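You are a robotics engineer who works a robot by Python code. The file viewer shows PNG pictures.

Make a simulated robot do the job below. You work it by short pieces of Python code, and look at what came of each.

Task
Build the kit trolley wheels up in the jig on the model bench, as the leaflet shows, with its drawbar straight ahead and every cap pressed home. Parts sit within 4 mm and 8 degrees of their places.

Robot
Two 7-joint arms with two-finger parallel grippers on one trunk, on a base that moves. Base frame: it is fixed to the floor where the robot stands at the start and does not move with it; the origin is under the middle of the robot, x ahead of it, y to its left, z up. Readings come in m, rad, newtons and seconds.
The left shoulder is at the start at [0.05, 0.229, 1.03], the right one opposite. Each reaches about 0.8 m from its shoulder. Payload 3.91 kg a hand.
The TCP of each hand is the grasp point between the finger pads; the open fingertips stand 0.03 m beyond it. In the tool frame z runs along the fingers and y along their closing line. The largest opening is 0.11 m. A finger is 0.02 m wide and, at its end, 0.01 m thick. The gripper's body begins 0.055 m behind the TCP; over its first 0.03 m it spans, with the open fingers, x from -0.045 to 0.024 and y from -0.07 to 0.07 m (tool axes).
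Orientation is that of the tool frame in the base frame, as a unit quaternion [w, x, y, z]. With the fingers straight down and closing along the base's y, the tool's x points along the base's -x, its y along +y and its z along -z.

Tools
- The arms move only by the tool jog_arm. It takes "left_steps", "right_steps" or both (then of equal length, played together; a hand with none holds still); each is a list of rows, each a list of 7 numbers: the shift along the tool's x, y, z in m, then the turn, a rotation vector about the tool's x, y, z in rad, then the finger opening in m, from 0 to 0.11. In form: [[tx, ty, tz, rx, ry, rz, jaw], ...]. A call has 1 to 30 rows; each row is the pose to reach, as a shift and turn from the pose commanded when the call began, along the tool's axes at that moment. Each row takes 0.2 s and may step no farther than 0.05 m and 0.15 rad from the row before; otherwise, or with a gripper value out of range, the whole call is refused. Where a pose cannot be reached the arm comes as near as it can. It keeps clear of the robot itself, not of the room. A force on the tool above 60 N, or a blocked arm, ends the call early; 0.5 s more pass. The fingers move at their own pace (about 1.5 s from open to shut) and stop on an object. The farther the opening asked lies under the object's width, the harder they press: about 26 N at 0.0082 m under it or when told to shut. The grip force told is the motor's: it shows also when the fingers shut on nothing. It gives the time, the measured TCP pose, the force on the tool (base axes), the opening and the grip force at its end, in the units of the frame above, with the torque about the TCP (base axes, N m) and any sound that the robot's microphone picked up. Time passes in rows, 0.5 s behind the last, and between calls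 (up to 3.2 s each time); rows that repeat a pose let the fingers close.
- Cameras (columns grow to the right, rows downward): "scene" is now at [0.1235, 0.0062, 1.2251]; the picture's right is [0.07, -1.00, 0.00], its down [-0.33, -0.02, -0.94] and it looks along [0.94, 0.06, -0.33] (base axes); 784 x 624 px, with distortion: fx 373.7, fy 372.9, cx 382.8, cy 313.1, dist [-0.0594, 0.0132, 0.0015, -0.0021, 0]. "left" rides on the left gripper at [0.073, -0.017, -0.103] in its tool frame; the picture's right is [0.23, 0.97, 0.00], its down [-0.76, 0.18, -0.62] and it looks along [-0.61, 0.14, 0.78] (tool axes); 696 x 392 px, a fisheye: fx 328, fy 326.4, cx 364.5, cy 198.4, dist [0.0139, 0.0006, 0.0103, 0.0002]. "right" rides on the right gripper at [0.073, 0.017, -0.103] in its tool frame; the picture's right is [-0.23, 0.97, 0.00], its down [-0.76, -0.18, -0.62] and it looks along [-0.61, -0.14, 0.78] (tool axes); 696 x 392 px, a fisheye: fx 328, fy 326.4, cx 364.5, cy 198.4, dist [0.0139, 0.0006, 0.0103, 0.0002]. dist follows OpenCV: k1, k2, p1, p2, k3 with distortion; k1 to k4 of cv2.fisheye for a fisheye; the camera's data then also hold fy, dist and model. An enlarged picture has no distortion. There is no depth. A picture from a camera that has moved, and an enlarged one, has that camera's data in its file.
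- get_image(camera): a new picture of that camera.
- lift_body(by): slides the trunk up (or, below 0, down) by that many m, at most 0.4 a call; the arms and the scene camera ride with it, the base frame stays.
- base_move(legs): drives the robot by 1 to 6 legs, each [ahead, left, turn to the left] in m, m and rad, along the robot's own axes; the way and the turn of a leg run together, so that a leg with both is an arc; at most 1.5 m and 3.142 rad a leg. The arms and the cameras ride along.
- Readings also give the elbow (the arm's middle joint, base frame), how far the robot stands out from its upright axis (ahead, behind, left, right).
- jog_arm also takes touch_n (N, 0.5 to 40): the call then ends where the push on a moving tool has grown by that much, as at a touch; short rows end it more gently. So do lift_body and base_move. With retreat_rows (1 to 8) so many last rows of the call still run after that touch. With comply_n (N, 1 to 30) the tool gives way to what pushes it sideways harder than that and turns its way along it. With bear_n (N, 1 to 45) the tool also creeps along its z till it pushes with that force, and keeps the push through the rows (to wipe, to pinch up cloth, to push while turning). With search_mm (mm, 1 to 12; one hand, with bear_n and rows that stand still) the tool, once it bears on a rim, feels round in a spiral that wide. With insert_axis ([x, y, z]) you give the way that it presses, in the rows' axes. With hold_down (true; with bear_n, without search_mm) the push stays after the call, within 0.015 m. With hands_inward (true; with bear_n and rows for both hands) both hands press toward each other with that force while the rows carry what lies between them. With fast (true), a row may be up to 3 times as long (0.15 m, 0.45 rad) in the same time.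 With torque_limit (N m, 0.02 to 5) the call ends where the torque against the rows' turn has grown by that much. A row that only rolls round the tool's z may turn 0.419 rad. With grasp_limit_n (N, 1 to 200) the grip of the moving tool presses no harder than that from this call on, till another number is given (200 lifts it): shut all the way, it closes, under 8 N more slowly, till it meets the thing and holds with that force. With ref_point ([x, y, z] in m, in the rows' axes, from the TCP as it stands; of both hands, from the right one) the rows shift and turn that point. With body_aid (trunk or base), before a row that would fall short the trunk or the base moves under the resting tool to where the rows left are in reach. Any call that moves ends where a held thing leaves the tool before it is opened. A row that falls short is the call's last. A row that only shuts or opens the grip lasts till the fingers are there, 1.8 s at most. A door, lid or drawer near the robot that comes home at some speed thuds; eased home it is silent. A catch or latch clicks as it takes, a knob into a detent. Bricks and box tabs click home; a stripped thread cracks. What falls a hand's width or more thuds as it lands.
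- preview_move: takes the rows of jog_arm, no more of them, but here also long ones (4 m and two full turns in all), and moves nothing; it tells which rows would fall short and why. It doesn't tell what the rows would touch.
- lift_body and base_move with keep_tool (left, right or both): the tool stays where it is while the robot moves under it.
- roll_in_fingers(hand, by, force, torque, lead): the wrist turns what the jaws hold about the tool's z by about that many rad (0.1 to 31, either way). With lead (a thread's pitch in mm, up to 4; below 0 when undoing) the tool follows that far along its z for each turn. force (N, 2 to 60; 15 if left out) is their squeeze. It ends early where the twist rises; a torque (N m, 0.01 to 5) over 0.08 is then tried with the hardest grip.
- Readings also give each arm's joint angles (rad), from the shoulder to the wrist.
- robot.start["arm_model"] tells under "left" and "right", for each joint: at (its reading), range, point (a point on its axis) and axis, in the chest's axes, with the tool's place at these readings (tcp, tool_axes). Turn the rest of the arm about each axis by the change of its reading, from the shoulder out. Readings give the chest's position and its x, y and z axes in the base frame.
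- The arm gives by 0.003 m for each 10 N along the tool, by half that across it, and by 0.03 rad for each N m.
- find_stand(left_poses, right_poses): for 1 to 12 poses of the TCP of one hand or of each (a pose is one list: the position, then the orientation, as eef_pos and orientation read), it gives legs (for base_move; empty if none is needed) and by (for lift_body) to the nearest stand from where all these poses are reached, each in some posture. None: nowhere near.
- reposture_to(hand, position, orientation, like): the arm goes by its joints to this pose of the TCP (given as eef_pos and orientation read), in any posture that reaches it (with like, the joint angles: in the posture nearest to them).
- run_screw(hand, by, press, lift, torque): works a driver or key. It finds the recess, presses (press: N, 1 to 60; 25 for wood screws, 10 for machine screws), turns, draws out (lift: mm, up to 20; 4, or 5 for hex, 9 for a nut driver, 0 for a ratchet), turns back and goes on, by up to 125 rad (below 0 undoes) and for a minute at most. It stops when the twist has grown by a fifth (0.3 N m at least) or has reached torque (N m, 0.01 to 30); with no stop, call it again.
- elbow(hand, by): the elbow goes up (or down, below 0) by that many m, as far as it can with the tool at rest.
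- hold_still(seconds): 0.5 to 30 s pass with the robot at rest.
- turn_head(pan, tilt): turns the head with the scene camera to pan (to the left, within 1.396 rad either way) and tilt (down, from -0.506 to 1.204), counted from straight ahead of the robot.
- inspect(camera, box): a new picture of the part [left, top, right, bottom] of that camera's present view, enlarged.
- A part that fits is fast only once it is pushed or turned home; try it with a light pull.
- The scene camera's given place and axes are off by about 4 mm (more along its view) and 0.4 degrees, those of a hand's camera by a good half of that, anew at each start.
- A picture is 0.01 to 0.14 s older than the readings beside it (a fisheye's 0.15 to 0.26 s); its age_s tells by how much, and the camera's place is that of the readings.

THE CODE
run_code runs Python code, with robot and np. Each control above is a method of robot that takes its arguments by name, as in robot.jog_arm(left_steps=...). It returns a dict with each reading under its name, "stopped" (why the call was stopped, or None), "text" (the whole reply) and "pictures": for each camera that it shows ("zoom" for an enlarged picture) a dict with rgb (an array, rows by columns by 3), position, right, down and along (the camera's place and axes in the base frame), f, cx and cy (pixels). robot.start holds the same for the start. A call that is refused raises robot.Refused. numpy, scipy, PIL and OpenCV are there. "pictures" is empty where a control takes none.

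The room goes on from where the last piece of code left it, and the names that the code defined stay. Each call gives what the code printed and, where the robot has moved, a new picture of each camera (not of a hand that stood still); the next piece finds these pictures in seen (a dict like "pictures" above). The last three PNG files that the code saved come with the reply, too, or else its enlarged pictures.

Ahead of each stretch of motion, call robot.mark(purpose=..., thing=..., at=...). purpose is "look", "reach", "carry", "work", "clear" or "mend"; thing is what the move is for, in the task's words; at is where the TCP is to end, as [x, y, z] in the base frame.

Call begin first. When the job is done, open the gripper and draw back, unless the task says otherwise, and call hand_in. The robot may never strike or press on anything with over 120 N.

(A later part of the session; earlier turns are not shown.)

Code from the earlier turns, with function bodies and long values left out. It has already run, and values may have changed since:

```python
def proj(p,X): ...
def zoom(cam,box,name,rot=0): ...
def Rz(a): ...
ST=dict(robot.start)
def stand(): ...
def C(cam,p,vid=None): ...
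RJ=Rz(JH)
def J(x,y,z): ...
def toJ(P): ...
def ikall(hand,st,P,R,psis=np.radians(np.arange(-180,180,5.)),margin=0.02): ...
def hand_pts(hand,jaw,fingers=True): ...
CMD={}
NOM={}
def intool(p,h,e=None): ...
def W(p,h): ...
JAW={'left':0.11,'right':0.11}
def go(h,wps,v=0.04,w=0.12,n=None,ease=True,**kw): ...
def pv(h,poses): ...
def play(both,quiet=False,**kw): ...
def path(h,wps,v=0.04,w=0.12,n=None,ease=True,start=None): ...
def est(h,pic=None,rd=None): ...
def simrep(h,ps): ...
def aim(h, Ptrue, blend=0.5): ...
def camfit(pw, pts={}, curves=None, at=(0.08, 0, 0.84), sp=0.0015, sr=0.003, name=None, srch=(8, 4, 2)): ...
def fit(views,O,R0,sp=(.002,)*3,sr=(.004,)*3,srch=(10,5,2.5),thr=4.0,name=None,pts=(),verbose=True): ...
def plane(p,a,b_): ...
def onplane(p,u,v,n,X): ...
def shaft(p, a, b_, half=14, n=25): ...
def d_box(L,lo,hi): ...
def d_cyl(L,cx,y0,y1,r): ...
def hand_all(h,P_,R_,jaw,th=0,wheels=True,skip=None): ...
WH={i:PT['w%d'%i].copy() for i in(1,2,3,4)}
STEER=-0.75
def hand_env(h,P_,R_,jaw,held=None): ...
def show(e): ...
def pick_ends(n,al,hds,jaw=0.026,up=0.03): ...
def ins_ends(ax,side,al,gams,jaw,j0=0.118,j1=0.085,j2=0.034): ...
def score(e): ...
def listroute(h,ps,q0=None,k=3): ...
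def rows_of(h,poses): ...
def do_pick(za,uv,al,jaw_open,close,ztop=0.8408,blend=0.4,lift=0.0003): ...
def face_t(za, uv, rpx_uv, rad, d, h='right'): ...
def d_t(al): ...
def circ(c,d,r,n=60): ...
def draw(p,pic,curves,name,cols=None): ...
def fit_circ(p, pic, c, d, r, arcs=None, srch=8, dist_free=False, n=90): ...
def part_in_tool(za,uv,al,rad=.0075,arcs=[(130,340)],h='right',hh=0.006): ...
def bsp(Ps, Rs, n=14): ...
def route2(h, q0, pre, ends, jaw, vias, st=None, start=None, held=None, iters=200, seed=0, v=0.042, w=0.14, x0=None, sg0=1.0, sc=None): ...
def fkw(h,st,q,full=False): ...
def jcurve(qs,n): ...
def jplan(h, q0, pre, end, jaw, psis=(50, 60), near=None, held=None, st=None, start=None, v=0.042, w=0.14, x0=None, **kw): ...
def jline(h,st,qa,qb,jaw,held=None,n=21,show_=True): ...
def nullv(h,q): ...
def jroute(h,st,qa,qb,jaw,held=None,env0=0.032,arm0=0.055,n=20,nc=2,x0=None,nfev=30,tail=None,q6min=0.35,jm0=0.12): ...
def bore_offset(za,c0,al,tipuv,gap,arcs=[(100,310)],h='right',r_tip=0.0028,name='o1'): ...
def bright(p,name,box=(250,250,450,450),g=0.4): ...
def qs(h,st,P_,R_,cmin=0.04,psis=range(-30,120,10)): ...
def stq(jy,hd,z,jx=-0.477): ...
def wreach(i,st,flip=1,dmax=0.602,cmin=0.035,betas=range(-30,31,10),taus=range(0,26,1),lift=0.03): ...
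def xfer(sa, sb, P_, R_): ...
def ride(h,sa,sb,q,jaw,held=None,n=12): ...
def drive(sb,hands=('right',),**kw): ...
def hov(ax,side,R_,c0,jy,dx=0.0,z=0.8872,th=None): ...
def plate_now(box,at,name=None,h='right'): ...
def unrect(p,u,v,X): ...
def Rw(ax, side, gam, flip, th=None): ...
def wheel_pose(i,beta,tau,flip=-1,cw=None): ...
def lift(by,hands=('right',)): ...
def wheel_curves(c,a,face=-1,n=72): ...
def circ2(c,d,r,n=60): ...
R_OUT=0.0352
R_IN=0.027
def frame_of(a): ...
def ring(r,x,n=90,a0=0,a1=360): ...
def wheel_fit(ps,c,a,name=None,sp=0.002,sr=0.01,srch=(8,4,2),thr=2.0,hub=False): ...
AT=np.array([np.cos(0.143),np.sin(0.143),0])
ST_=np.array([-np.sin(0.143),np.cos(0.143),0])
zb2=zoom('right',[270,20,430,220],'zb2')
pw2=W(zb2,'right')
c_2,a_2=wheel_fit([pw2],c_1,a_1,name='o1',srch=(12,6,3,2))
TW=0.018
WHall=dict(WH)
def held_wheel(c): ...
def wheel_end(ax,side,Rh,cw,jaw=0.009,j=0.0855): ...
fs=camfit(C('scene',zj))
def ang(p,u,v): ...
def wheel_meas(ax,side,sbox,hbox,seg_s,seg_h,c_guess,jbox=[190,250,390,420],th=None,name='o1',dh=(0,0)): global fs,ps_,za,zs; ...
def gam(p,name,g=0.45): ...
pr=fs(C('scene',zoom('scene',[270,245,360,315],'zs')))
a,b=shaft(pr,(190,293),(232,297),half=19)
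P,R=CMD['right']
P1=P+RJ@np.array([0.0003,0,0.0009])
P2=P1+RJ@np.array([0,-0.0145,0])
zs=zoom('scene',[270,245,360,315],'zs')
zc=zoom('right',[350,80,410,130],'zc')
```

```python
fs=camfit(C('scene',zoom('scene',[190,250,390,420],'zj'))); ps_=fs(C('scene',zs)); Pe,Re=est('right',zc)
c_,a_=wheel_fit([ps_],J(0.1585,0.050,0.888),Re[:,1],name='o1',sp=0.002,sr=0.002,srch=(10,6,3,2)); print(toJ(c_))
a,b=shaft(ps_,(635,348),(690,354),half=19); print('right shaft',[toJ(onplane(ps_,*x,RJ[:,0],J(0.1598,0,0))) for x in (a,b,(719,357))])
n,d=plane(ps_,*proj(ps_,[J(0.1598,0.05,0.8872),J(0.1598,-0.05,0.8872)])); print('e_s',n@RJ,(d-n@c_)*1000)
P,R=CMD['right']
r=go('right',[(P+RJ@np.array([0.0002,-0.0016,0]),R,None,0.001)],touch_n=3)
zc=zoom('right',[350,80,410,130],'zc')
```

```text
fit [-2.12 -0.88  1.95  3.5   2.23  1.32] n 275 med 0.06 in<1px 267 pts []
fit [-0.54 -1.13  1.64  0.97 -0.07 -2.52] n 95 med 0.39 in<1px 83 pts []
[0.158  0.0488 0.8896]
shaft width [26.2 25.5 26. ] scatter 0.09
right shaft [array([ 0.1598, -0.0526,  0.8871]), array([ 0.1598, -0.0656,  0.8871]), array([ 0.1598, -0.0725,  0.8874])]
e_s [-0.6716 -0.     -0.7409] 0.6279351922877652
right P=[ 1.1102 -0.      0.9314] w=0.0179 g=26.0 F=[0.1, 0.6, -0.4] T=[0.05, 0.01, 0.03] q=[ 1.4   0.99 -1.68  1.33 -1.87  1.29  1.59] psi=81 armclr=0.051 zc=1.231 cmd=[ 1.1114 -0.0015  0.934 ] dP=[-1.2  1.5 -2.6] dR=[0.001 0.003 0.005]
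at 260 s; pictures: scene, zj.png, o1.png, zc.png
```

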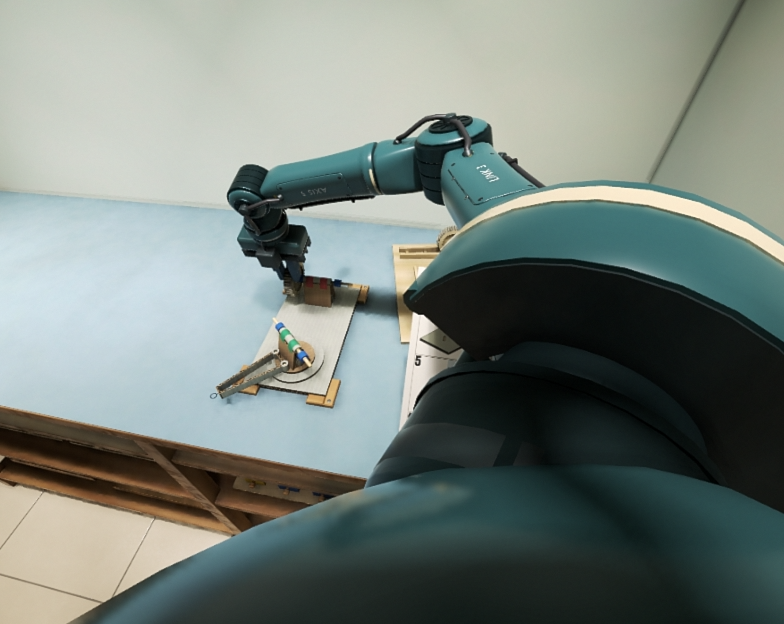

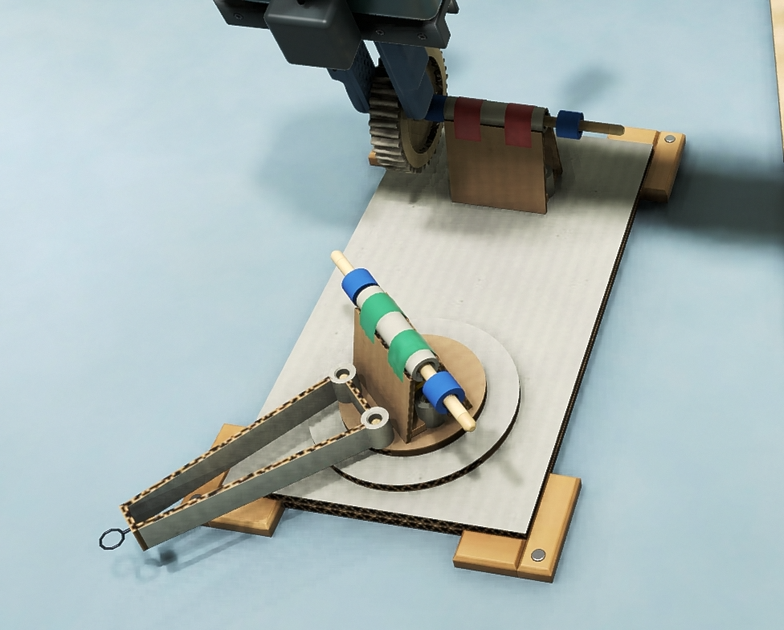

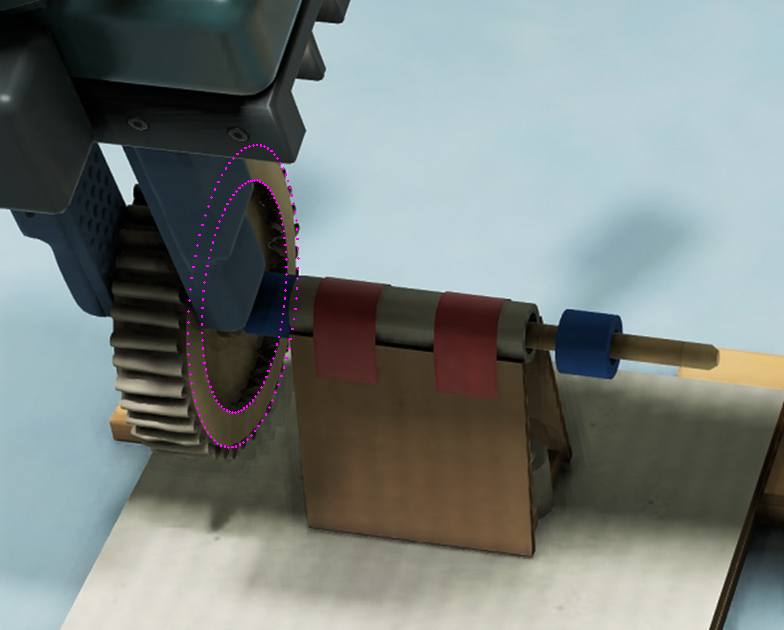

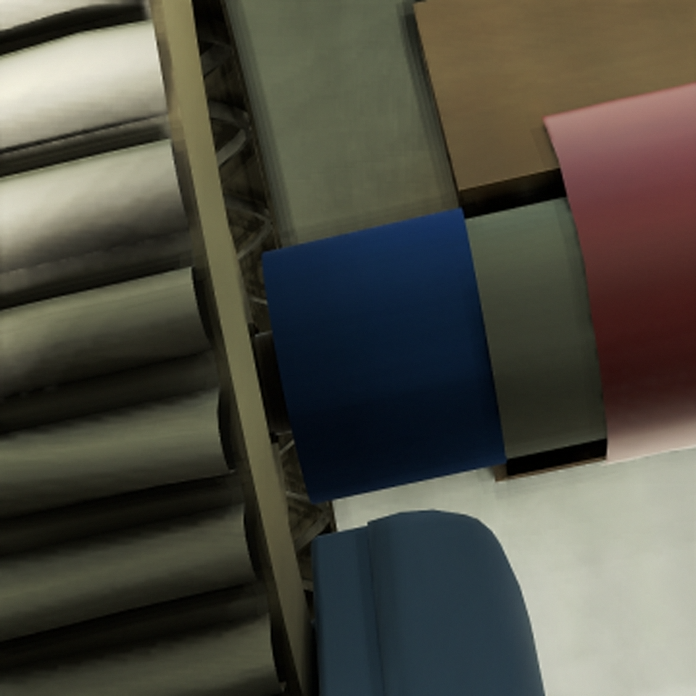

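```python
CMD['right']=(CMD['right'][0]+[-0.0005,-0.0003,-0.0022],CMD['right'][1])
def dreach(st,P_,R_): return ikall('right',st,P_,R_,psis=np.array([1.0]))[3]
src='''
ON=set()
def d_trolley(X,th=0.0,wheels=True,skip=None):
    L=toJ(np.atleast_2d(X)); F=L@Rz(th); ds=[L[:,2]-0.833]
    for nm,M,cx in(('F',F,0.0),('R',L,0.1594)):
        ds.append(d_box(M,[cx-.018,-.028,.83],[cx+.018,.028,.896]))
        for s in(1,-1):
            if skip==(nm,s): continue
            ds.append(d_cyl(M,cx,*sorted([s*.028,s*.074]),0.0085))
            if (nm,s) in ON: ds.append(d_cyl(M,cx,*sorted([s*.04,s*.060]),0.040))
    ds.append(d_box(F,[-.152,-.024,.84],[-.018,.024,.862]))
    return np.min(ds,0)
CW=np.array([0.012,0,0.053])
def wheel_pose(i,beta,tau,flip=-1,cw=None):
    c=WH[i]+TW/2*AT; foot=np.array([c[0],c[1],c[2]-0.032]); up=np.cos(tau)*np.array([0,0,1.])-np.sin(tau)*AT; a=np.cos(tau)*AT+np.sin(tau)*np.array([0,0,1.])
    u=np.cos(beta)*up+np.sin(beta)*ST_; z=-u; y=flip*a; R_=np.stack([np.cross(y,z),y,z],1)
    return foot+0.032*up-R_@(CW if cw is None else cw),R_
def wheel_ends(i,b,t,flip=-1,jaw=0.05):
    P_,R_=wheel_pose(i,np.radians(b),np.radians(t),flip); z=R_[:,2]
    return ([(P_-0.06*z-0.004*AT,R_,jaw),(P_-0.036*z+0.002*AT,R_,jaw,0.012)],[(P_-0.018*z+0.002*AT,R_,jaw),(P_,R_,jaw)],(i,b,t))
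'''
exec(src); ON.add(('R',1))
for i in (2,3,4): WH[i]=WHall[i]-0.0015*AT
for i in (2,3,4):
    print('w',i); 
    for b in (0,10,20,30,40): print('  b',b,[ (t,round(dreach(stand(),*wheel_pose(i,np.radians(b),np.radians(t))),3)) for t in range(5,16,2)])
```

```text
w 2
  b 0 [(5, np.float64(0.611)), (7, np.float64(0.602)), (9, np.float64(0.593)), (11, np.float64(0.584)), (13, np.float64(0.575)), (15, np.float64(0.567))]
  b 10 [(5, np.float64(0.609)), (7, np.float64(0.6)), (9, np.float64(0.591)), (11, np.float64(0.583)), (13, np.float64(0.574)), (15, np.float64(0.566))]
  b 20 [(5, np.float64(0.612)), (7, np.float64(0.604)), (9, np.float64(0.595)), (11, np.float64(0.587)), (13, np.float64(0.579)), (15, np.float64(0.571))]
  b 30 [(5, np.float64(0.62)), (7, np.float64(0.613)), (9, np.float64(0.605)), (11, np.float64(0.598)), (13, np.float64(0.59)), (15, np.float64(0.583))]
  b 40 [(5, np.float64(0.633)), (7, np.float64(0.626)), (9, np.float64(0.62)), (11, np.float64(0.613)), (13, np.float64(0.607)), (15, np.float64(0.601))]
w 3
  b 0 [(5, np.float64(0.627)), (7, np.float64(0.618)), (9, np.float64(0.609)), (11, np.float64(0.6)), (13, np.float64(0.592)), (15, np.float64(0.584))]
  b 10 [(5, np.float64(0.619)), (7, np.float64(0.61)), (9, np.float64(0.601)), (11, np.float64(0.593)), (13, np.float64(0.585)), (15, np.float64(0.576))]
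  b 20 [(5, np.float64(0.616)), (7, np.float64(0.608)), (9, np.float64(0.6)), (11, np.float64(0.592)), (13, np.float64(0.584)), (15, np.float64(0.576))]
  b 30 [(5, np.float64(0.619)), (7, np.float64(0.612)), (9, np.float64(0.604)), (11, np.float64(0.597)), (13, np.float64(0.589)), (15, np.float64(0.582))]
  b 40 [(5, np.float64(0.627)), (7, np.float64(0.621)), (9, np.float64(0.614)), (11, np.float64(0.607)), (13, np.float64(0.601)), (15, np.float64(0.595))]
w 4
  b 0 [(5, np.float64(0.653)), (7, np.float64(0.645)), (9, np.float64(0.637)), (11, np.float64(0.629)), (13, np.float64(0.62)), (15, np.float64(0.613))]
  b 10 [(5, np.float64(0.64)), (7, np.float64(0.632)), (9, np.float64(0.624)), (11, np.float64(0.615)), (13, np.float64(0.607)), (15, np.float64(0.6))]
  b 20 [(5, np.float64(0.632)), (7, np.float64(0.624)), (9, np.float64(0.616)), (11, np.float64(0.608)), (13, np.float64(0.601)), (15, np.float64(0.593))]
  b 30 [(5, np.float64(0.63)), (7, np.float64(0.623)), (9, np.float64(0.615)), (11, np.float64(0.608)), (13, np.float64(0.601)), (15, np.float64(0.594))]
  b 40 [(5, np.float64(0.633)), (7, np.float64(0.627)), (9, np.float64(0.62)), (11, np.float64(0.614)), (13, np.float64(0.608)), (15, np.float64(0.601))]
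at 260 s; pictures: none, as the robot has not moved
```

```python
P,R=CMD['right']; q0=np.array(ST['right_joint angles']); JAW['right']=0.027
pre=[(P-0.014*R[:,2],R,0.028,0.012),(P-0.04*R[:,2],R,0.03)]
cr=jplan('right',q0,pre,wheel_ends(2,10,7),0.05,psis=(70,),near=np.array([1.3,1.3,-1.6,0.7,-1.4,1.2,1.9]),nfev=20,arm0=0.06)
JAW['right']=0.009; ps=cr[3]; listroute('right',ps,k=2)
```

```text
jroute cost 0.44 env 0.032 arm 0.063 len 0.38 qend [ 1.39  1.38 -1.63  0.79 -1.64  1.33  1.99]
   (2, 10, 7) 70 score 24.9 n=16 arm=0.044 armend=0.044 env=0.045 err=0.0 jm=0.481 jmend=0.481 dq=0.081 psi=68.49 q=[ 1.207  1.235 -1.64   0.515 -1.473  1.19   1.855] q4=0.515 q6=1.19
0 [ 1.109 -0.002  0.937] z [ 0.26 -0.02 -0.97] q [ 1.41  1.   -1.68  1.35 -1.88  1.31  1.61] psi 82 arm 0.054 env 0.006
2 [ 1.113 -0.009  0.986] z [ 0.24  0.   -0.97] q [ 1.49  1.07 -1.64  1.42 -1.84  1.4   1.65] psi 85 arm 0.067 env 0.031
4 [ 1.156 -0.052  1.007] z [ 0.2   0.01 -0.98] q [ 1.51  1.17 -1.6   1.35 -1.77  1.42  1.72] psi 87 arm 0.072 env 0.058
6 [ 1.197 -0.11   0.999] z [ 0.15 -0.04 -0.99] q [ 1.49  1.25 -1.6   1.24 -1.71  1.43  1.79] psi 86 arm 0.071 env 0.087
8 [ 1.234 -0.175  0.982] z [ 0.11 -0.11 -0.99] q [ 1.45  1.3  -1.62  1.1  -1.68  1.43  1.86] psi 83 arm 0.069 env 0.117
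10 [ 1.27  -0.244  0.972] z [ 0.1  -0.15 -0.98] q [ 1.41  1.34 -1.63  0.94 -1.65  1.4   1.92] psi 80 arm 0.067 env 0.086
12 [ 1.306 -0.303  0.975] z [ 0.14 -0.15 -0.98] q [ 1.39  1.37 -1.63  0.78 -1.64  1.33  1.99] psi 78 arm 0.067 env 0.046
14 [ 1.313 -0.305  0.956] z [ 0.14 -0.15 -0.98] q [ 1.33  1.32 -1.64  0.67 -1.58  1.28  1.93] psi 75 arm 0.060 env 0.029
15 [ 1.315 -0.306  0.952] z [ 0.14 -0.15 -0.98] q [ 1.32  1.31 -1.64  0.65 -1.57  1.27  1.92] psi 74 arm 0.059 env 0.026
at 260 s; pictures: none, as the robot has not moved
```

```python
pv('right',[(P,R,0.027)]+ps)
robot.mark(purpose='clear',thing='wheel on the rear axle',at=[float(x) for x in pre[-1][0]])
r=play({'right':[(P,R,0.027)]+ps[:3]})
Pg,Rg=wheel_pose(2,np.radians(10),np.radians(7))
robot.mark(purpose='reach',thing='second wheel in the tray',at=[float(x) for x in Pg])
r=play({'right':ps[3:]})
zs=zoom('scene',[270,245,360,315],'zs')
zb1=zoom('right',[285,5,415,155],'zb1'); pw1=W(zb1,'right'); c_1,a_1=wheel_fit([pw1],WH[2]+TW/2*AT,AT,name='o1',srch=(14,8,4,2)); print(c_1,(c_1-WH[2]-TW/2*AT)@np.stack([AT,ST_,[0,0,1]],1),a_1)
```

```text
every row is in reach
right P=[ 1.114  -0.0093  0.9856] w=0.0318 g=0.1 F=[0.4, -0.3, -0.4] T=[0.0, 0.02, 0.01] q=[ 1.48  1.06 -1.63  1.41 -1.84  1.4   1.63] psi=85 armclr=0.067 zc=1.231 cmd=[ 1.1133 -0.0089  0.9863] dP=[ 0.7 -0.4 -0.7] dR=[-0.002 -0.001  0.005]
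right P=[ 1.3151 -0.3068  0.9516] w=0.0500 g=0.0 F=[0.3, 0.0, 0.0] T=[0.0, 0.0, 0.0] q=[ 1.29  1.28 -1.6   0.6  -1.58  1.28  1.89] psi=75 armclr=0.057 zc=1.232 cmd=[ 1.3146 -0.3056  0.9525] dP=[ 0.5 -1.2 -0.9] dR=[-0.002  0.004  0.002]
fit [-1.53  0.02 -1.34 -2.5  17.39  1.49] n 94 med 0.45 in<1px 72 pts []
[ 1.3292 -0.3308  0.8665] [-0.0015  0.0002 -0.0013] [ 0.9894  0.144  -0.0176]
at 265 s; pictures: scene, right, zs.png, zb1.png, o1.png
```

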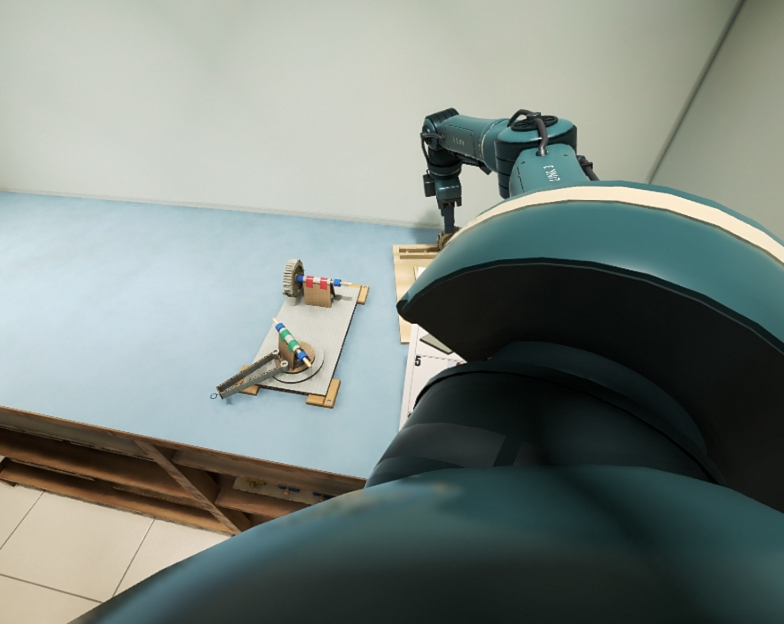

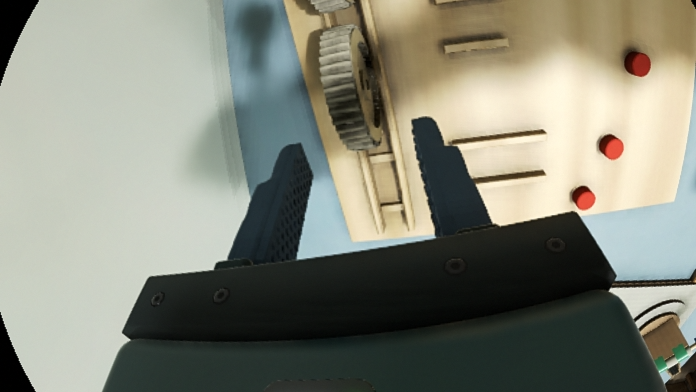

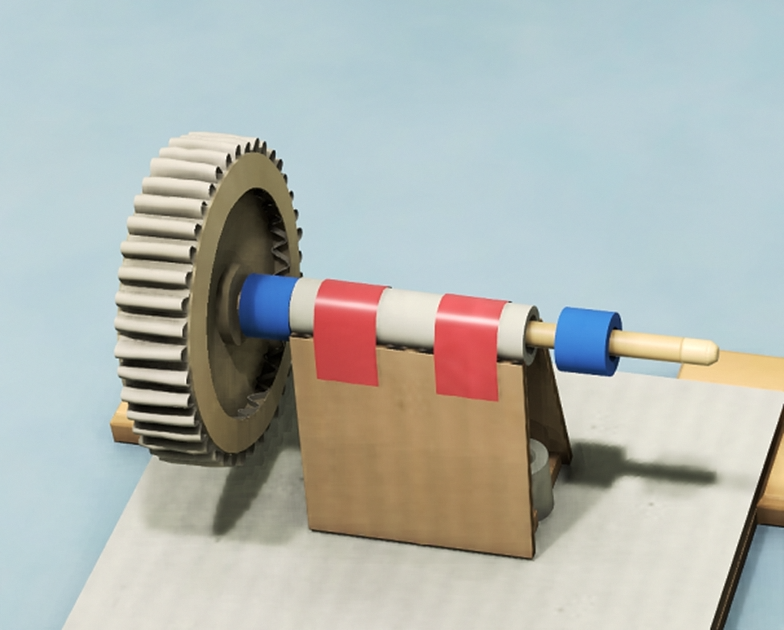

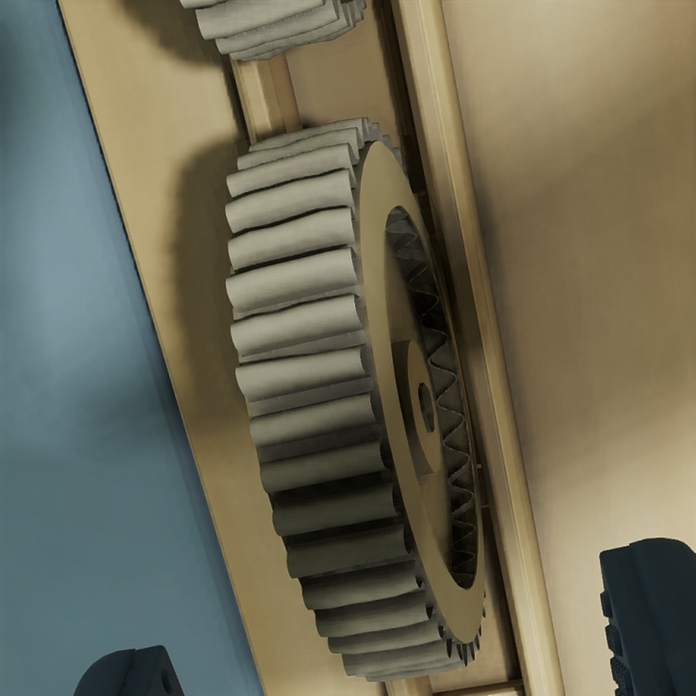

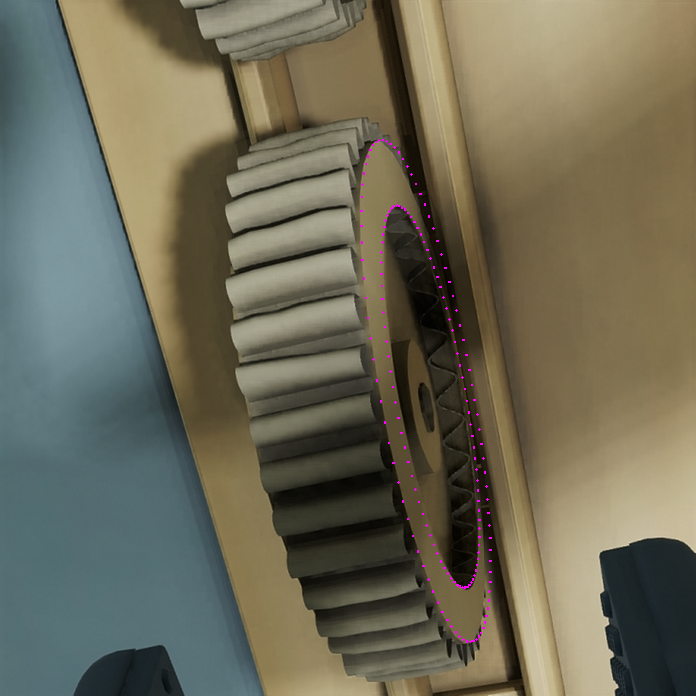

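```python
src='''
def wheel_fit(ps,c,a,name=None,sp=0.002,sr=0.01,srch=(8,4,2),thr=2.0,hub=False):
    Rb=frame_of(a); views=[]
    for p in ps:
        s=np.sign((p['position']-c)@Rb[:,0]); cs=[ring(R_OUT,s*(TW/2-0.001)),ring(R_IN,s*TW/2)]
        if hub: cs.append(ring(0.0095,s*(TW/2-0.0004),30))
        views.append((p,cs))
    O,R_=fit(views,c,Rb,sp=(sp,)*3,sr=(sr,)*3,srch=srch,thr=thr,name=name); return O,R_[:,0]
def wheel_down(i,b,t,zb,c,flip=-1,jaw=0.048,bias=0.0):
    WH[i]=np.array([c[0],c[1],0.5*(c[2]+0.8678)])-(TW/2-bias)*AT
    Pg,Rg=wheel_pose(i,np.radians(b),np.radians(t),flip); seen['right']=zb; Pc=aim('right',Pg,0.7); print(Pg,Pc)
    ps=path('right',[(Pc-0.018*Rg[:,2]+0.002*AT,Rg,jaw,0.012),(Pc,Rg,jaw,0.007)]); o=simrep('right',ps); pv('right',ps)
    if o[:,8].min()>0.02: play({'right':ps})
    zb2=zoom('right',[270,20,430,220],'zb2'); pw2=W(zb2,'right'); c2,a2=wheel_fit([pw2],c,AT,name='o1',srch=(14,8,4,2),sr=0.005)
    Pe,Re=est('right',zb2); print(c2,'in tool',(c2-Pe)@Re,a2@Re,'plan',(WH[i]+TW/2*AT-Pg)@Rg); return zb2,(c2-Pe)@Re
'''
exec(src)
c_1,a_1=wheel_fit([pw1],c_1,AT,srch=(8,4,2),sr=0.005); print(c_1,a_1)
cc,aa=wheel_fit([pw2],c_2,a_2,sr=0.005); Pe,Re=W(zb2,'right'),None; pt_=intool(zb2,'right'); print('w1 refit',cc,aa)
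zb2,cpre=wheel_down(2,10,7,zb1,c_1)
```

```text
fit [-0.26 -0.02  0.3   0.22 -1.66 -2.22] n 136 med 0.52 in<1px 102 pts []
[ 1.3289 -0.3308  0.8668] [0.9901 0.1403 0.0017]
fit [  0.89   0.75  -1.52   1.81 -12.85  -4.26] n 132 med 0.41 in<1px 113 pts []
w1 refit [ 1.3187 -0.2444  0.8658] [0.9905 0.1376 0.0053]
[ 1.316  -0.3114  0.9168] [ 1.3155 -0.3106  0.9176]
sim n=7 end q=[ 1.19  1.25 -1.61  0.55 -1.5   1.19  1.88] psi 70..74 end 70  min arm 0.045 hand 0.051 err 0.0001
every row is in reach
right P=[ 1.3155 -0.3101  0.9174] w=0.0484 g=0.0 F=[-0.3, -0.2, -1.0] T=[0.03, 0.02, 0.02] q=[ 1.18  1.23 -1.6   0.51 -1.5   1.2   1.85] psi=72 armclr=0.041 zc=1.232 cmd=[ 1.3155 -0.3106  0.9176] dP=[-0.   0.5 -0.2] dR=[-0.002  0.004  0.002]
fit [ 0.72 -0.12  1.83 -0.02  0.19 -1.78] n 134 med 0.39 in<1px 111 pts []
[ 1.3297 -0.3309  0.8686] in tool [ 0.0135 -0.0051  0.0527] [-0.0174 -0.993   0.1171] plan [ 0.012  -0.0039  0.0532]
at 266 s; pictures: scene, right, zb2.png, o1.png
```

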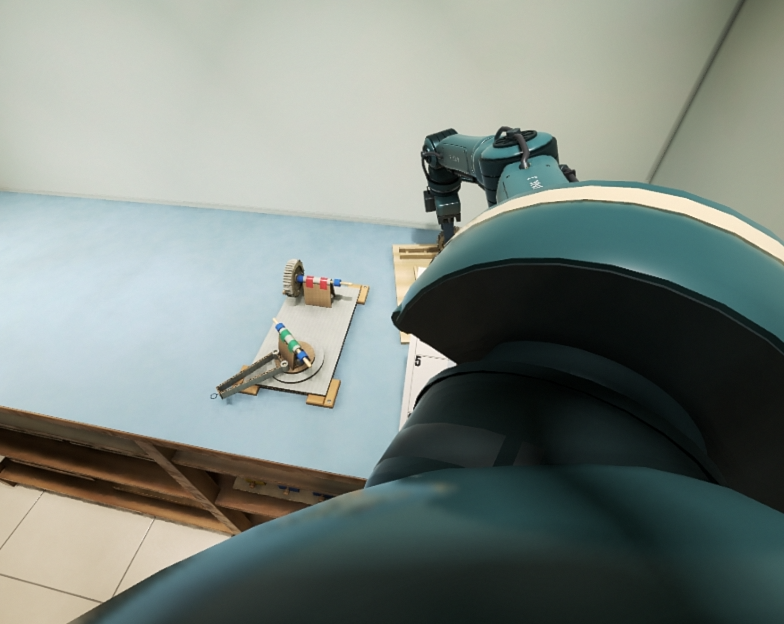

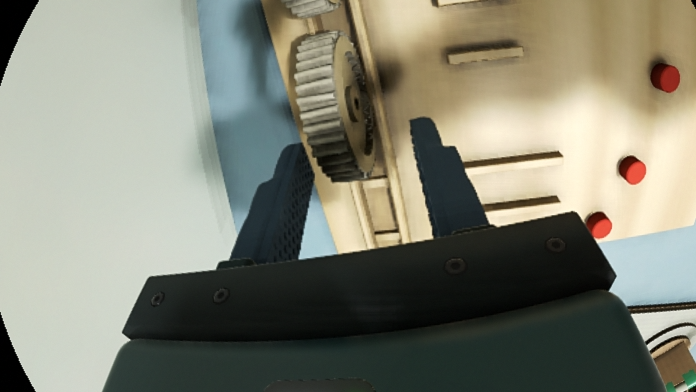

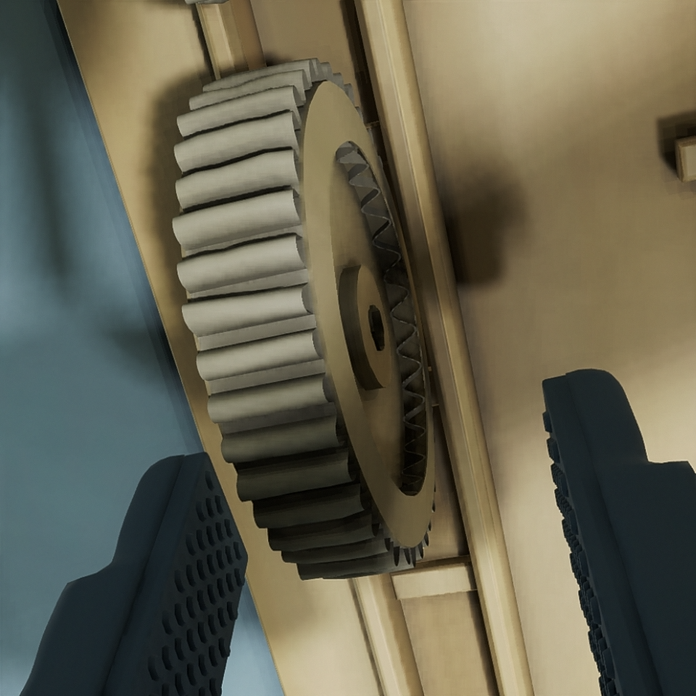

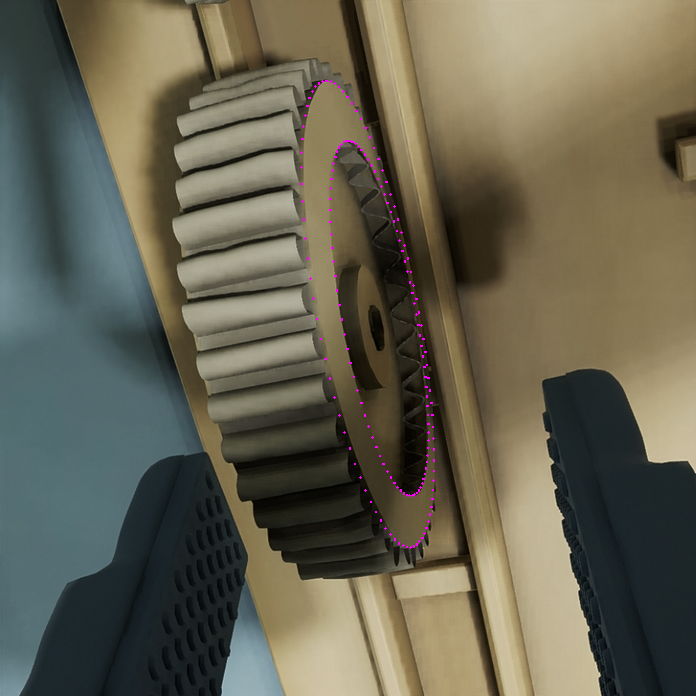

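```python
P,R=CMD['right']; P=P+0.0008*AT
r=play({'right':[(P,R,0.035)]+[(P,R,0.009)]*4})
if ST['right_width']>0.016 and ST['right_grasp_force']>15 and np.linalg.norm(ST['right_force'])<6:
    robot.mark(purpose='carry',thing='wheel onto the front axle, left end',at=[float(x) for x in hov('F',1,Rw('F',1,0,1),CW,0.049)])
    r=go('right',[(P+[0,0,0.012],R,None,0.005),(P+[0,0,0.024]-0.002*AT,R,None,0.007)],touch_n=8)
zb4=zoom('right',[270,20,430,220],'zb4'); zc=zoom('right',[345,75,405,125],'zc'); gam(zc,'o2')
```

```text
right P=[ 1.3167 -0.3106  0.9181] w=0.0178 g=25.1 F=[0.8, 0.0, -0.8] T=[0.02, -0.01, -0.03] q=[ 1.19  1.23 -1.59  0.5  -1.5   1.2   1.85] psi=70 armclr=0.042 zc=1.232 cmd=[ 1.3163 -0.3104  0.9176] dP=[ 0.4 -0.2  0.5] dR=[-0.004  0.002 -0.   ]
right P=[ 1.3152 -0.3101  0.9416] w=0.0178 g=24.5 F=[0.0, -0.2, -0.1] T=[-0.02, 0.02, 0.0] q=[ 1.25  1.28 -1.6   0.59 -1.56  1.25  1.89] psi=74 armclr=0.054 zc=1.232 cmd=[ 1.3143 -0.3107  0.9416] dP=[ 0.9  0.6 -0. ] dR=[-0.002  0.003 -0.   ]
at 270 s; pictures: scene, right, zb4.png, zc.png, o2.png
```

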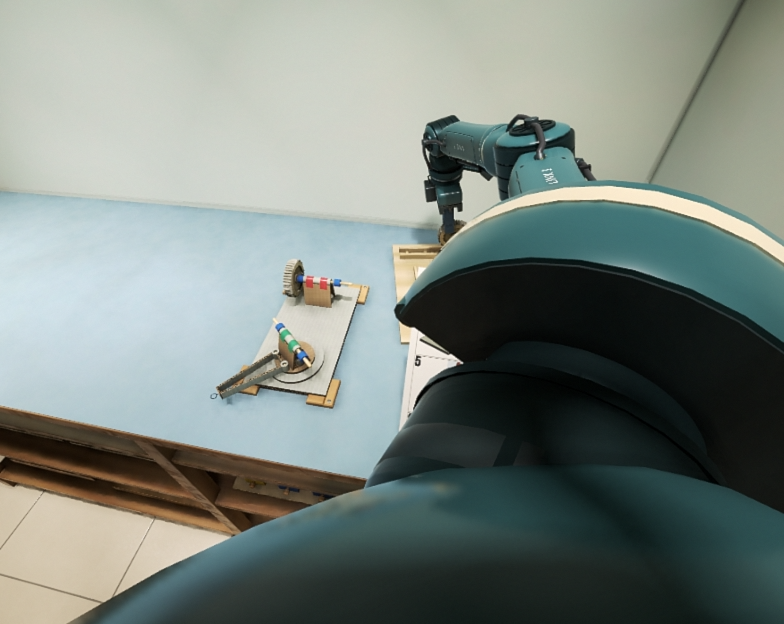

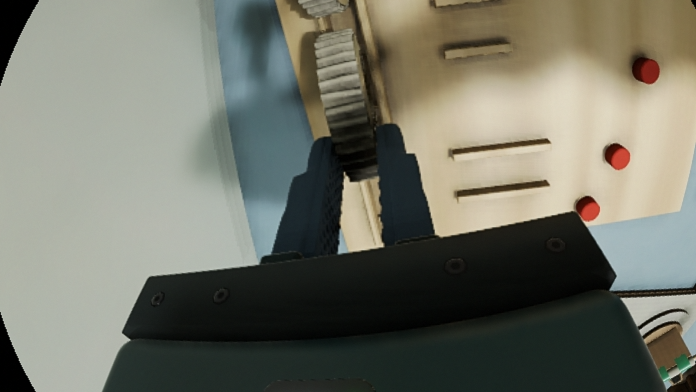

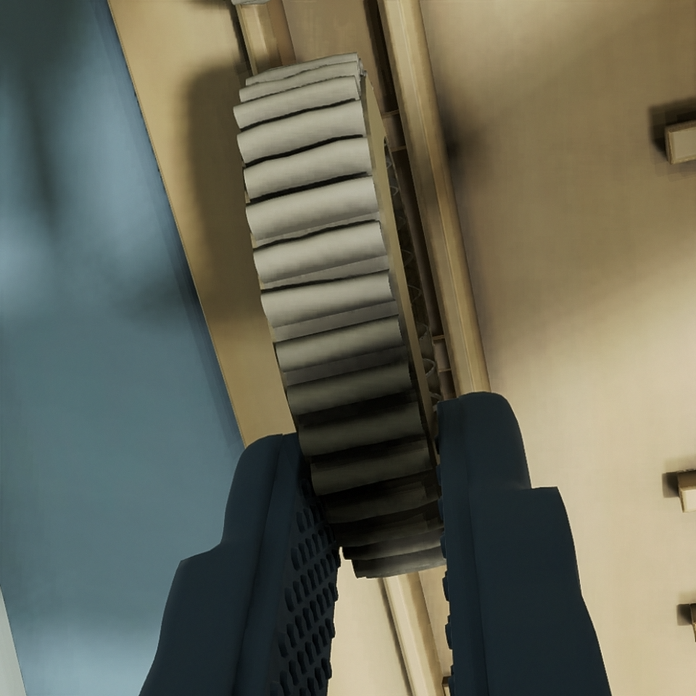

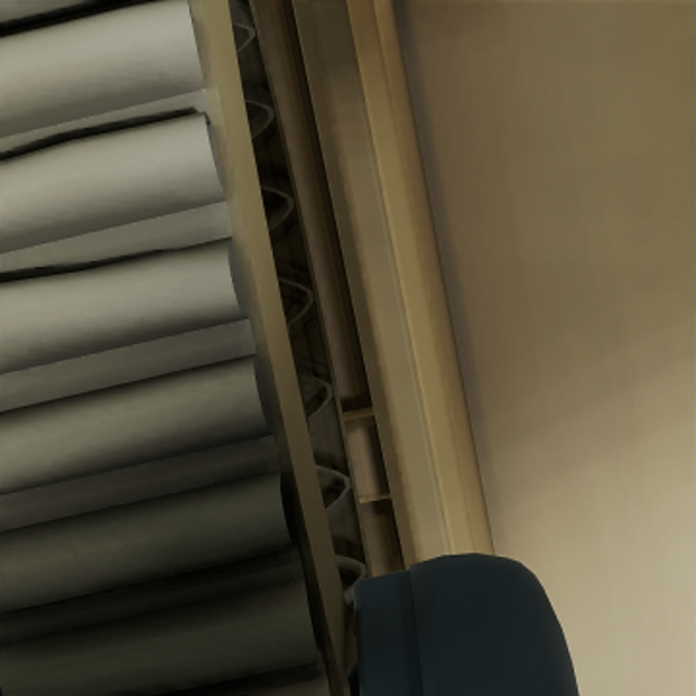

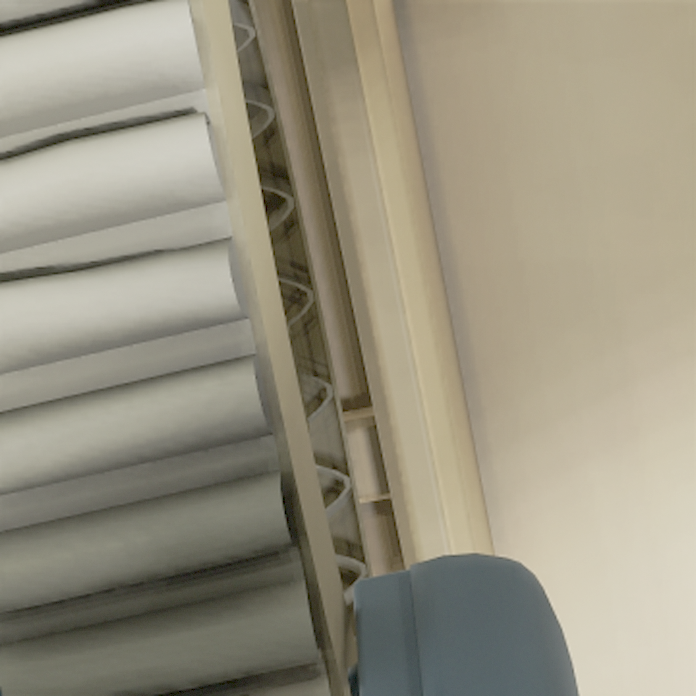

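```python
def cw_from(zpre,pre_pts,cpre,zheld,held_pts):
    p=intool(zpre,'right'); A=[ang(p,*x) for x in pre_pts]; q=intool(zheld,'right'); B=[ang(q,*x) for x in held_pts]; o=p['position']
    d0=np.hypot(cpre[0]-o[0],cpre[2]-o[2]); dist=d0*np.sin((A[0]-A[1])/2)/np.sin((B[0]-B[1])/2); a=A[2]+(B[0]+B[1]-A[0]-A[1])/2
    print('pre',np.round(A,4),'ring dir %.4f'%np.arctan2(cpre[0]-o[0],cpre[2]-o[2]),'d %.4f (by tread %.4f)'%(d0,0.0383/np.sin((A[0]-A[1])/2)),'held',np.round(B,4),'d %.4f'%dist)
    return np.array([o[0]+dist*np.sin(a),0,o[2]+dist*np.cos(a)])
cw=cw_from(zb2,((316,59),(387,574),(376,327)),cpre,zb4,((358,53),(443,566))); print(cw); WH.pop(2,None); held=held_wheel(cw)
cam=C('scene',seen['scene'])['position']
def hidden(P_,R_,X,jaw=0.018,st=None,q=None):
    # least distance of the hand from the head camera's line of sight to X
    H,r_=hand_pts('right',jaw); H=H@R_.T+P_; u=(cam-X)/np.linalg.norm(cam-X); t=np.maximum((H-X)@u,0); return float((np.linalg.norm(H-X-t[:,None]*u,axis=1)-r_).min())
for ax,side in (('F',1),('R',-1),('F',-1)):
  for flip in (1,-1):
    for g in (-30,-15,0,15,30):
        R_=Rw(ax,side,np.radians(g),flip); P_=hov(ax,side,R_,cw,0.08); c_=P_+R_@cw; f_=c_+0.009*R_[:,1]*np.sign((cam-c_)@R_[:,1])
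        los=R_@(cw-NOM['right'][0]); los/=np.linalg.norm(los); lh=(c_-cam)/np.linalg.norm(c_-cam); pj=lambda v:(v-(v@R_[:,1])*R_[:,1])/np.linalg.norm(v-(v@R_[:,1])*R_[:,1])
        print(ax,side,flip,g,'bore free %.4f'%hidden(P_,R_,f_),'angle %.0f face %.0f'%(np.degrees(np.arccos(pj(los)@pj(lh))),np.degrees(np.arcsin(abs(lh@R_[:,1])))),'hand %.3f %.3f'%hand_all('right',P_,R_,0.028,STEER,True,(ax,side)),qs('right',stand(),P_,R_)[:62])
```

```text
pre [-0.1363 -0.603  -0.3668] ring dir -0.3666 d 0.1669 (by tread 0.1656) held [-0.1401 -0.6055] d 0.1673
[0.0128 0.     0.0529]
F 1 1 -30 bore free 0.0124 angle 65 face 45 hand 0.171 0.030 d=0.498 [60..80] [ 1.8  1.1 -2.3  1.4 -0.7  0.8  1.7] c91 [60.
F 1 1 -15 bore free 0.0102 angle 50 face 45 hand 0.186 0.031 d=0.487 [60..80] [ 1.8  1.  -2.3  1.4 -1.1  0.9  2.1] c103 [60
F 1 1 0 bore free 0.0090 angle 35 face 45 hand 0.199 0.031 d=0.488 [60..80] [ 1.8  0.8 -2.3  1.4 -1.3  1.1  2.4] c110 [60
F 1 1 15 bore free 0.0091 angle 20 face 45 hand 0.218 0.029 d=0.500 [50..80] [ 1.8  0.6 -2.4  1.4 -1.3  1.2  2.5] c127 [50
F 1 1 30 bore free 0.0116 angle 5 face 45 hand 0.244 0.028 d=0.523 [50..80] [ 1.7  0.5 -2.4  1.2 -1.4  1.4  2.6] c122 [50
F 1 -1 -30 bore free 0.0182 angle 23 face 45 hand 0.159 0.020 d=0.505 [60..80] [ 1.7  1.1 -2.3  1.3 -0.7  0.9 -1.5] c86 [60.
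F 1 -1 -15 bore free 0.0147 angle 8 face 45 hand 0.169 0.029 d=0.490 [60..80] [ 1.8  1.  -2.3  1.4 -1.1  0.9 -1.1] c98 [60.
F 1 -1 0 bore free 0.0112 angle 7 face 45 hand 0.183 0.031 d=0.486 [60..80] [ 1.8  0.9 -2.3  1.4 -1.3  1.1 -0.8] c110 [60
F 1 -1 15 bore free 0.0089 angle 22 face 45 hand 0.200 0.031 d=0.494 [50..80] [ 1.9  0.7 -2.5  1.4 -1.3  1.2 -0.6] c128 [50
F 1 -1 30 bore free 0.0092 angle 37 face 45 hand 0.221 0.030 d=0.513 [50..80] [ 1.8  0.5 -2.4  1.3 -1.5  1.4 -0.5] c124 [50
R -1 1 -30 bore free 0.0230 angle 57 face 11 hand 0.121 0.028 d=0.601 none
R -1 1 -15 bore free 0.0217 angle 42 face 11 hand 0.173 0.029 d=0.544 [60..80] [ 1.7  1.2 -2.3  1.1 -1.   1.3 -2.2] c88 [60.
R -1 1 0 bore free 0.0189 angle 27 face 11 hand 0.146 0.031 d=0.487 [10..80] [-1.   2.   0.3  1.4 -1.2  1.  -2. ] c118 [-3
R -1 1 15 bore free 0.0147 angle 12 face 11 hand 0.115 0.031 d=0.436 [20..80] [-0.8  2.   0.2  1.7 -1.6  0.9 -1.5] c92 [20.
R -1 1 30 bore free 0.0096 angle 3 face 11 hand 0.079 0.030 d=0.395 [20..60] [-0.9  2.   0.2  1.9 -2.1  1.  -1. ] c59 [20.
R -1 -1 -30 bore free 0.0176 angle 99 face 11 hand 0.143 0.030 d=0.578 [50..80] [ 1.6  1.  -2.4  0.8 -0.6  1.5  0.7] c78 [50.
R -1 -1 -15 bore free 0.0099 angle 84 face 11 hand 0.136 0.031 d=0.521 [10..80] [ 1.9  1.2 -2.4  1.2 -1.   1.2  1. ] c98 [30.
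R -1 -1 0 bore free 0.0018 angle 69 face 11 hand 0.109 0.031 d=0.466 [-30..80] [-0.9  2.   0.3  1.5 -1.2  0.9  1.3] c110 [2
R -1 -1 15 bore free 0.0011 angle 54 face 11 hand 0.084 0.029 d=0.418 [20..80] [-0.8  2.   0.2  1.8 -1.7  0.9  1.8] c79 [20.
R -1 -1 30 bore free 0.0010 angle 39 face 11 hand 0.065 0.028 d=0.384 [30..50] [-1.   2.1  0.3  1.9 -2.1  1.   2.2] c46 [30.
F -1 1 -30 bore free 0.0180 angle 23 face 34 hand 0.013 0.028 d=0.359
F -1 1 -15 bore free 0.0137 angle 8 face 34 hand 0.035 0.029 d=0.337 [30..40] [-0.7  2.2 -0.   2.1 -1.2  0.4 -0.8] c44 [30.
F -1 1 0 bore free 0.0089 angle 7 face 34 hand 0.061 0.031 d=0.332 [40..70] [-0.9  2.2  0.3  2.1 -1.6  0.8 -0.3] c77 [40.
F -1 1 15 bore free 0.0047 angle 22 face 34 hand 0.085 0.031 d=0.343 [50..80] [-1.   2.4  0.5  2.1 -1.6  1.1 -0.1] c111
F -1 1 30 bore free 0.0045 angle 37 face 34 hand 0.113 0.030 d=0.369 [60..80] [ 1.8  0.7 -2.3  2.  -1.6  1.5 -0. ] c111
F -1 -1 -30 bore free 0.0080 angle 65 face 34 hand 0.020 0.030 d=0.348
F -1 -1 -15 bore free 0.0055 angle 50 face 34 hand 0.036 0.031 d=0.333 [30..60] [-0.8  2.1  0.2  2.1 -1.4  0.6  2.6] c53 [30.
F -1 -1 0 bore free 0.0046 angle 35 face 34 hand 0.063 0.031 d=0.334 [40..70] [-0.9  2.4  0.2  2.1 -1.5  0.7  2.9] c104 [40
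F -1 -1 15 bore free 0.0050 angle 20 face 34 hand 0.097 0.029 d=0.352 [60..80] [ 1.9  0.8 -2.4  2.   1.5 -1.2 -0.1] c100
F -1 -1 30 bore free 0.0095 angle 5 face 34 hand 0.135 0.028 d=0.383 [60..80] [ 1.8  0.6 -2.3  1.9  1.5 -1.5  0. ] c115
at 270 s; pictures: none, as the robot has not moved
```

```python
Rh=Rw('F',1,np.radians(-15),1)
P,R=CMD['right']; q0=np.array(ST['right_joint angles'])
pre=[(P+[-0.008,0.008,0.008],R,0.009)]
cr=jplan('right',q0,pre,wheel_end('F',1,Rh,cw,j=0.083),0.009,psis=(70,),near=np.array([1.8,1.,-2.3,1.4,-1.1,0.9,2.1]),held=held,nfev=25)
listroute('right',cr[3],k=2); print(cr[2]['env'],min(hand_env('right',*p,held) for p in cr[3][1:-6]))
if cr[2]['env']>0.025 and cr[2]['arm']>0.035:
    pv('right',cr[3]); r=play({'right':cr[3]})
    zj=zoom('scene',[190,250,390,420],'zj'); zs=zoom('scene',[240,285,310,355],'zs'); za=zoom('right',[300,20,480,200],'za')
```

```text
jroute cost 1.42 env 0.019 arm 0.053 len 0.51 qend [ 1.38  1.03 -1.57  1.31 -1.4   1.24  2.16]
   ('F', 1) 70 score 60.0 n=20 arm=0.044 armend=0.049 env=0.01 err=0.0 jm=0.344 jmend=0.698 dq=0.149 psi=85.371 q=[ 1.289  1.158 -1.534  1.585 -1.49   1.169  2.304] q4=0.742 q6=1.169
0 [ 1.305 -0.297  0.951] z [ 0.14 -0.14 -0.98] q [ 1.29  1.34 -1.6   0.74 -1.6   1.27  1.98] psi 75 arm 0.060 env 0.065
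2 [ 1.288 -0.224  0.972] z [ 0.12 -0.01 -0.99] q [ 1.36  1.3  -1.55  0.82 -1.56  1.31  1.99] psi 81 arm 0.063 env 0.083
4 [ 1.249 -0.167  1.008] z [ 0.02  0.1  -0.99] q [ 1.43  1.31 -1.5   0.96 -1.5   1.41  2.01] psi 88 arm 0.070 env 0.117
6 [ 1.187 -0.143  1.049] z [-0.14  0.13 -0.98] q [ 1.49  1.35 -1.46  1.14 -1.41  1.59  2.06] psi 92 arm 0.077 env 0.162
8 [ 1.119 -0.116  1.052] z [-0.26  0.06 -0.96] q [ 1.49  1.34 -1.46  1.32 -1.34  1.66  2.12] psi 92 arm 0.076 env 0.161
10 [ 1.088 -0.055  1.015] z [-0.23  0.08 -0.97] q [ 1.43  1.21 -1.48  1.35 -1.36  1.51  2.15] psi 90 arm 0.067 env 0.168
12 [1.061 0.007 0.975] z [-0.19  0.16 -0.97] q [ 1.36  1.08 -1.5   1.33 -1.41  1.33  2.16] psi 88 arm 0.054 env 0.053
14 [1.045 0.027 0.949] z [-0.18  0.19 -0.97] q [ 1.32  1.04 -1.51  1.33 -1.44  1.23  2.17] psi 87 arm 0.045 env 0.031
16 [1.039 0.021 0.942] z [-0.18  0.19 -0.97] q [ 1.3   1.05 -1.52  1.37 -1.45  1.21  2.19] psi 87 arm 0.044 env 0.021
18 [1.034 0.017 0.942] z [-0.18  0.19 -0.97] q [ 1.3   1.07 -1.52  1.41 -1.46  1.2   2.21] psi 86 arm 0.045 env 0.021
19 [1.033 0.016 0.942] z [-0.18  0.19 -0.97] q [ 1.3   1.07 -1.52  1.41 -1.46  1.2   2.21] psi 86 arm 0.045 env 0.021
0.009619928590763709 0.009619928590763709
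at 270 s; pictures: none, as the robot has not moved
```

```python
zj=zoom('scene',[190,250,390,420],'zj'); fs=camfit(C('scene',zj)); zs=zoom('scene',[258,312,328,372],'zs'); ps_=fs(C('scene',zs))
def wheel_end(ax,side,Rh,cw,jaw=0.009,j=0.0855,top=0.955):
    return ([(hov(ax,side,Rh,cw,j+0.006,z=top),Rh,jaw),(hov(ax,side,Rh,cw,j+0.007,z=0.905),Rh,jaw,0.025),(hov(ax,side,Rh,cw,j+0.007,z=0.8882),Rh,jaw,0.01),(hov(ax,side,Rh,cw,j,z=0.888),Rh,jaw,0.003)],[(hov(ax,side,Rh,cw,0.065),Rh,jaw),(hov(ax,side,Rh,cw,0.049),Rh,jaw)],(ax,side))
cr=jplan('right',q0,pre,wheel_end('F',1,Rh,cw,j=0.082,top=0.97),0.009,psis=(75,),near=np.array([1.8,1.,-2.3,1.4,-1.1,0.9,2.1]),held=held,nfev=25)
listroute('right',cr[3],k=2); print(np.round([hand_env('right',*p,held) for p in cr[3]],3))
```

```text
fit [-2.25 -1.03  2.27  2.46  1.79  1.34] n 274 med 0.06 in<1px 261 pts []
jroute cost 0.56 env 0.024 arm 0.060 len 0.43 qend [ 1.44  1.1  -1.46  1.45 -1.43  1.39  2.25]
   ('F', 1) 75 score 29.4 n=20 arm=0.044 armend=0.048 env=0.032 err=0.0 jm=0.456 jmend=0.698 dq=0.153 psi=85.71 q=[ 1.279  1.158 -1.52   1.585 -1.494  1.174  2.304] q4=0.746 q6=1.174
0 [ 1.304 -0.298  0.952] z [ 0.14 -0.15 -0.98] q [ 1.3   1.34 -1.6   0.75 -1.6   1.28  1.98] psi 75 arm 0.060 env 0.066
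2 [ 1.268 -0.235  0.979] z [ 0.04 -0.06 -1.  ] q [ 1.38  1.34 -1.55  0.89 -1.57  1.41  2.03] psi 82 arm 0.067 env 0.097
4 [ 1.223 -0.175  1.   ] z [-0.04 -0.01 -1.  ] q [ 1.43  1.32 -1.52  1.04 -1.53  1.51  2.07] psi 86 arm 0.070 env 0.118
6 [ 1.171 -0.119  1.015] z [-0.1   0.02 -0.99] q [ 1.45  1.28 -1.5   1.19 -1.49  1.55  2.12] psi 89 arm 0.071 env 0.188
8 [ 1.116 -0.065  1.022] z [-0.14  0.06 -0.99] q [ 1.46  1.22 -1.48  1.32 -1.45  1.54  2.17] psi 90 arm 0.070 env 0.177
10 [ 1.062 -0.009  1.024] z [-0.17  0.14 -0.98] q [ 1.45  1.14 -1.47  1.41 -1.43  1.45  2.23] psi 92 arm 0.067 env 0.187
12 [1.037 0.019 1.   ] z [-0.18  0.19 -0.97] q [ 1.39  1.09 -1.47  1.43 -1.44  1.34  2.24] psi 91 arm 0.059 env 0.077
14 [1.038 0.02  0.957] z [-0.18  0.19 -0.97] q [ 1.32  1.07 -1.5   1.4  -1.45  1.24  2.21] psi 88 arm 0.048 env 0.035
16 [1.037 0.019 0.943] z [-0.18  0.19 -0.97] q [ 1.29  1.06 -1.51  1.39 -1.46  1.21  2.2 ] psi 87 arm 0.044 env 0.021
18 [1.033 0.016 0.942] z [-0.18  0.19 -0.97] q [ 1.29  1.07 -1.51  1.41 -1.46  1.21  2.21] psi 87 arm 0.044 env 0.021
19 [1.033 0.015 0.942] z [-0.18  0.19 -0.97] q [ 1.29  1.08 -1.51  1.42 -1.46  1.21  2.22] psi 87 arm 0.044 env 0.021
[0.018 0.032 0.049 0.063 0.076 0.058 0.038 0.032 0.032 0.032 0.034 0.034 0.012 0.006 0.017 0.022 0.016 0.016 0.016 0.016]
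at 270 s; pictures: zj.png, zs.png
```

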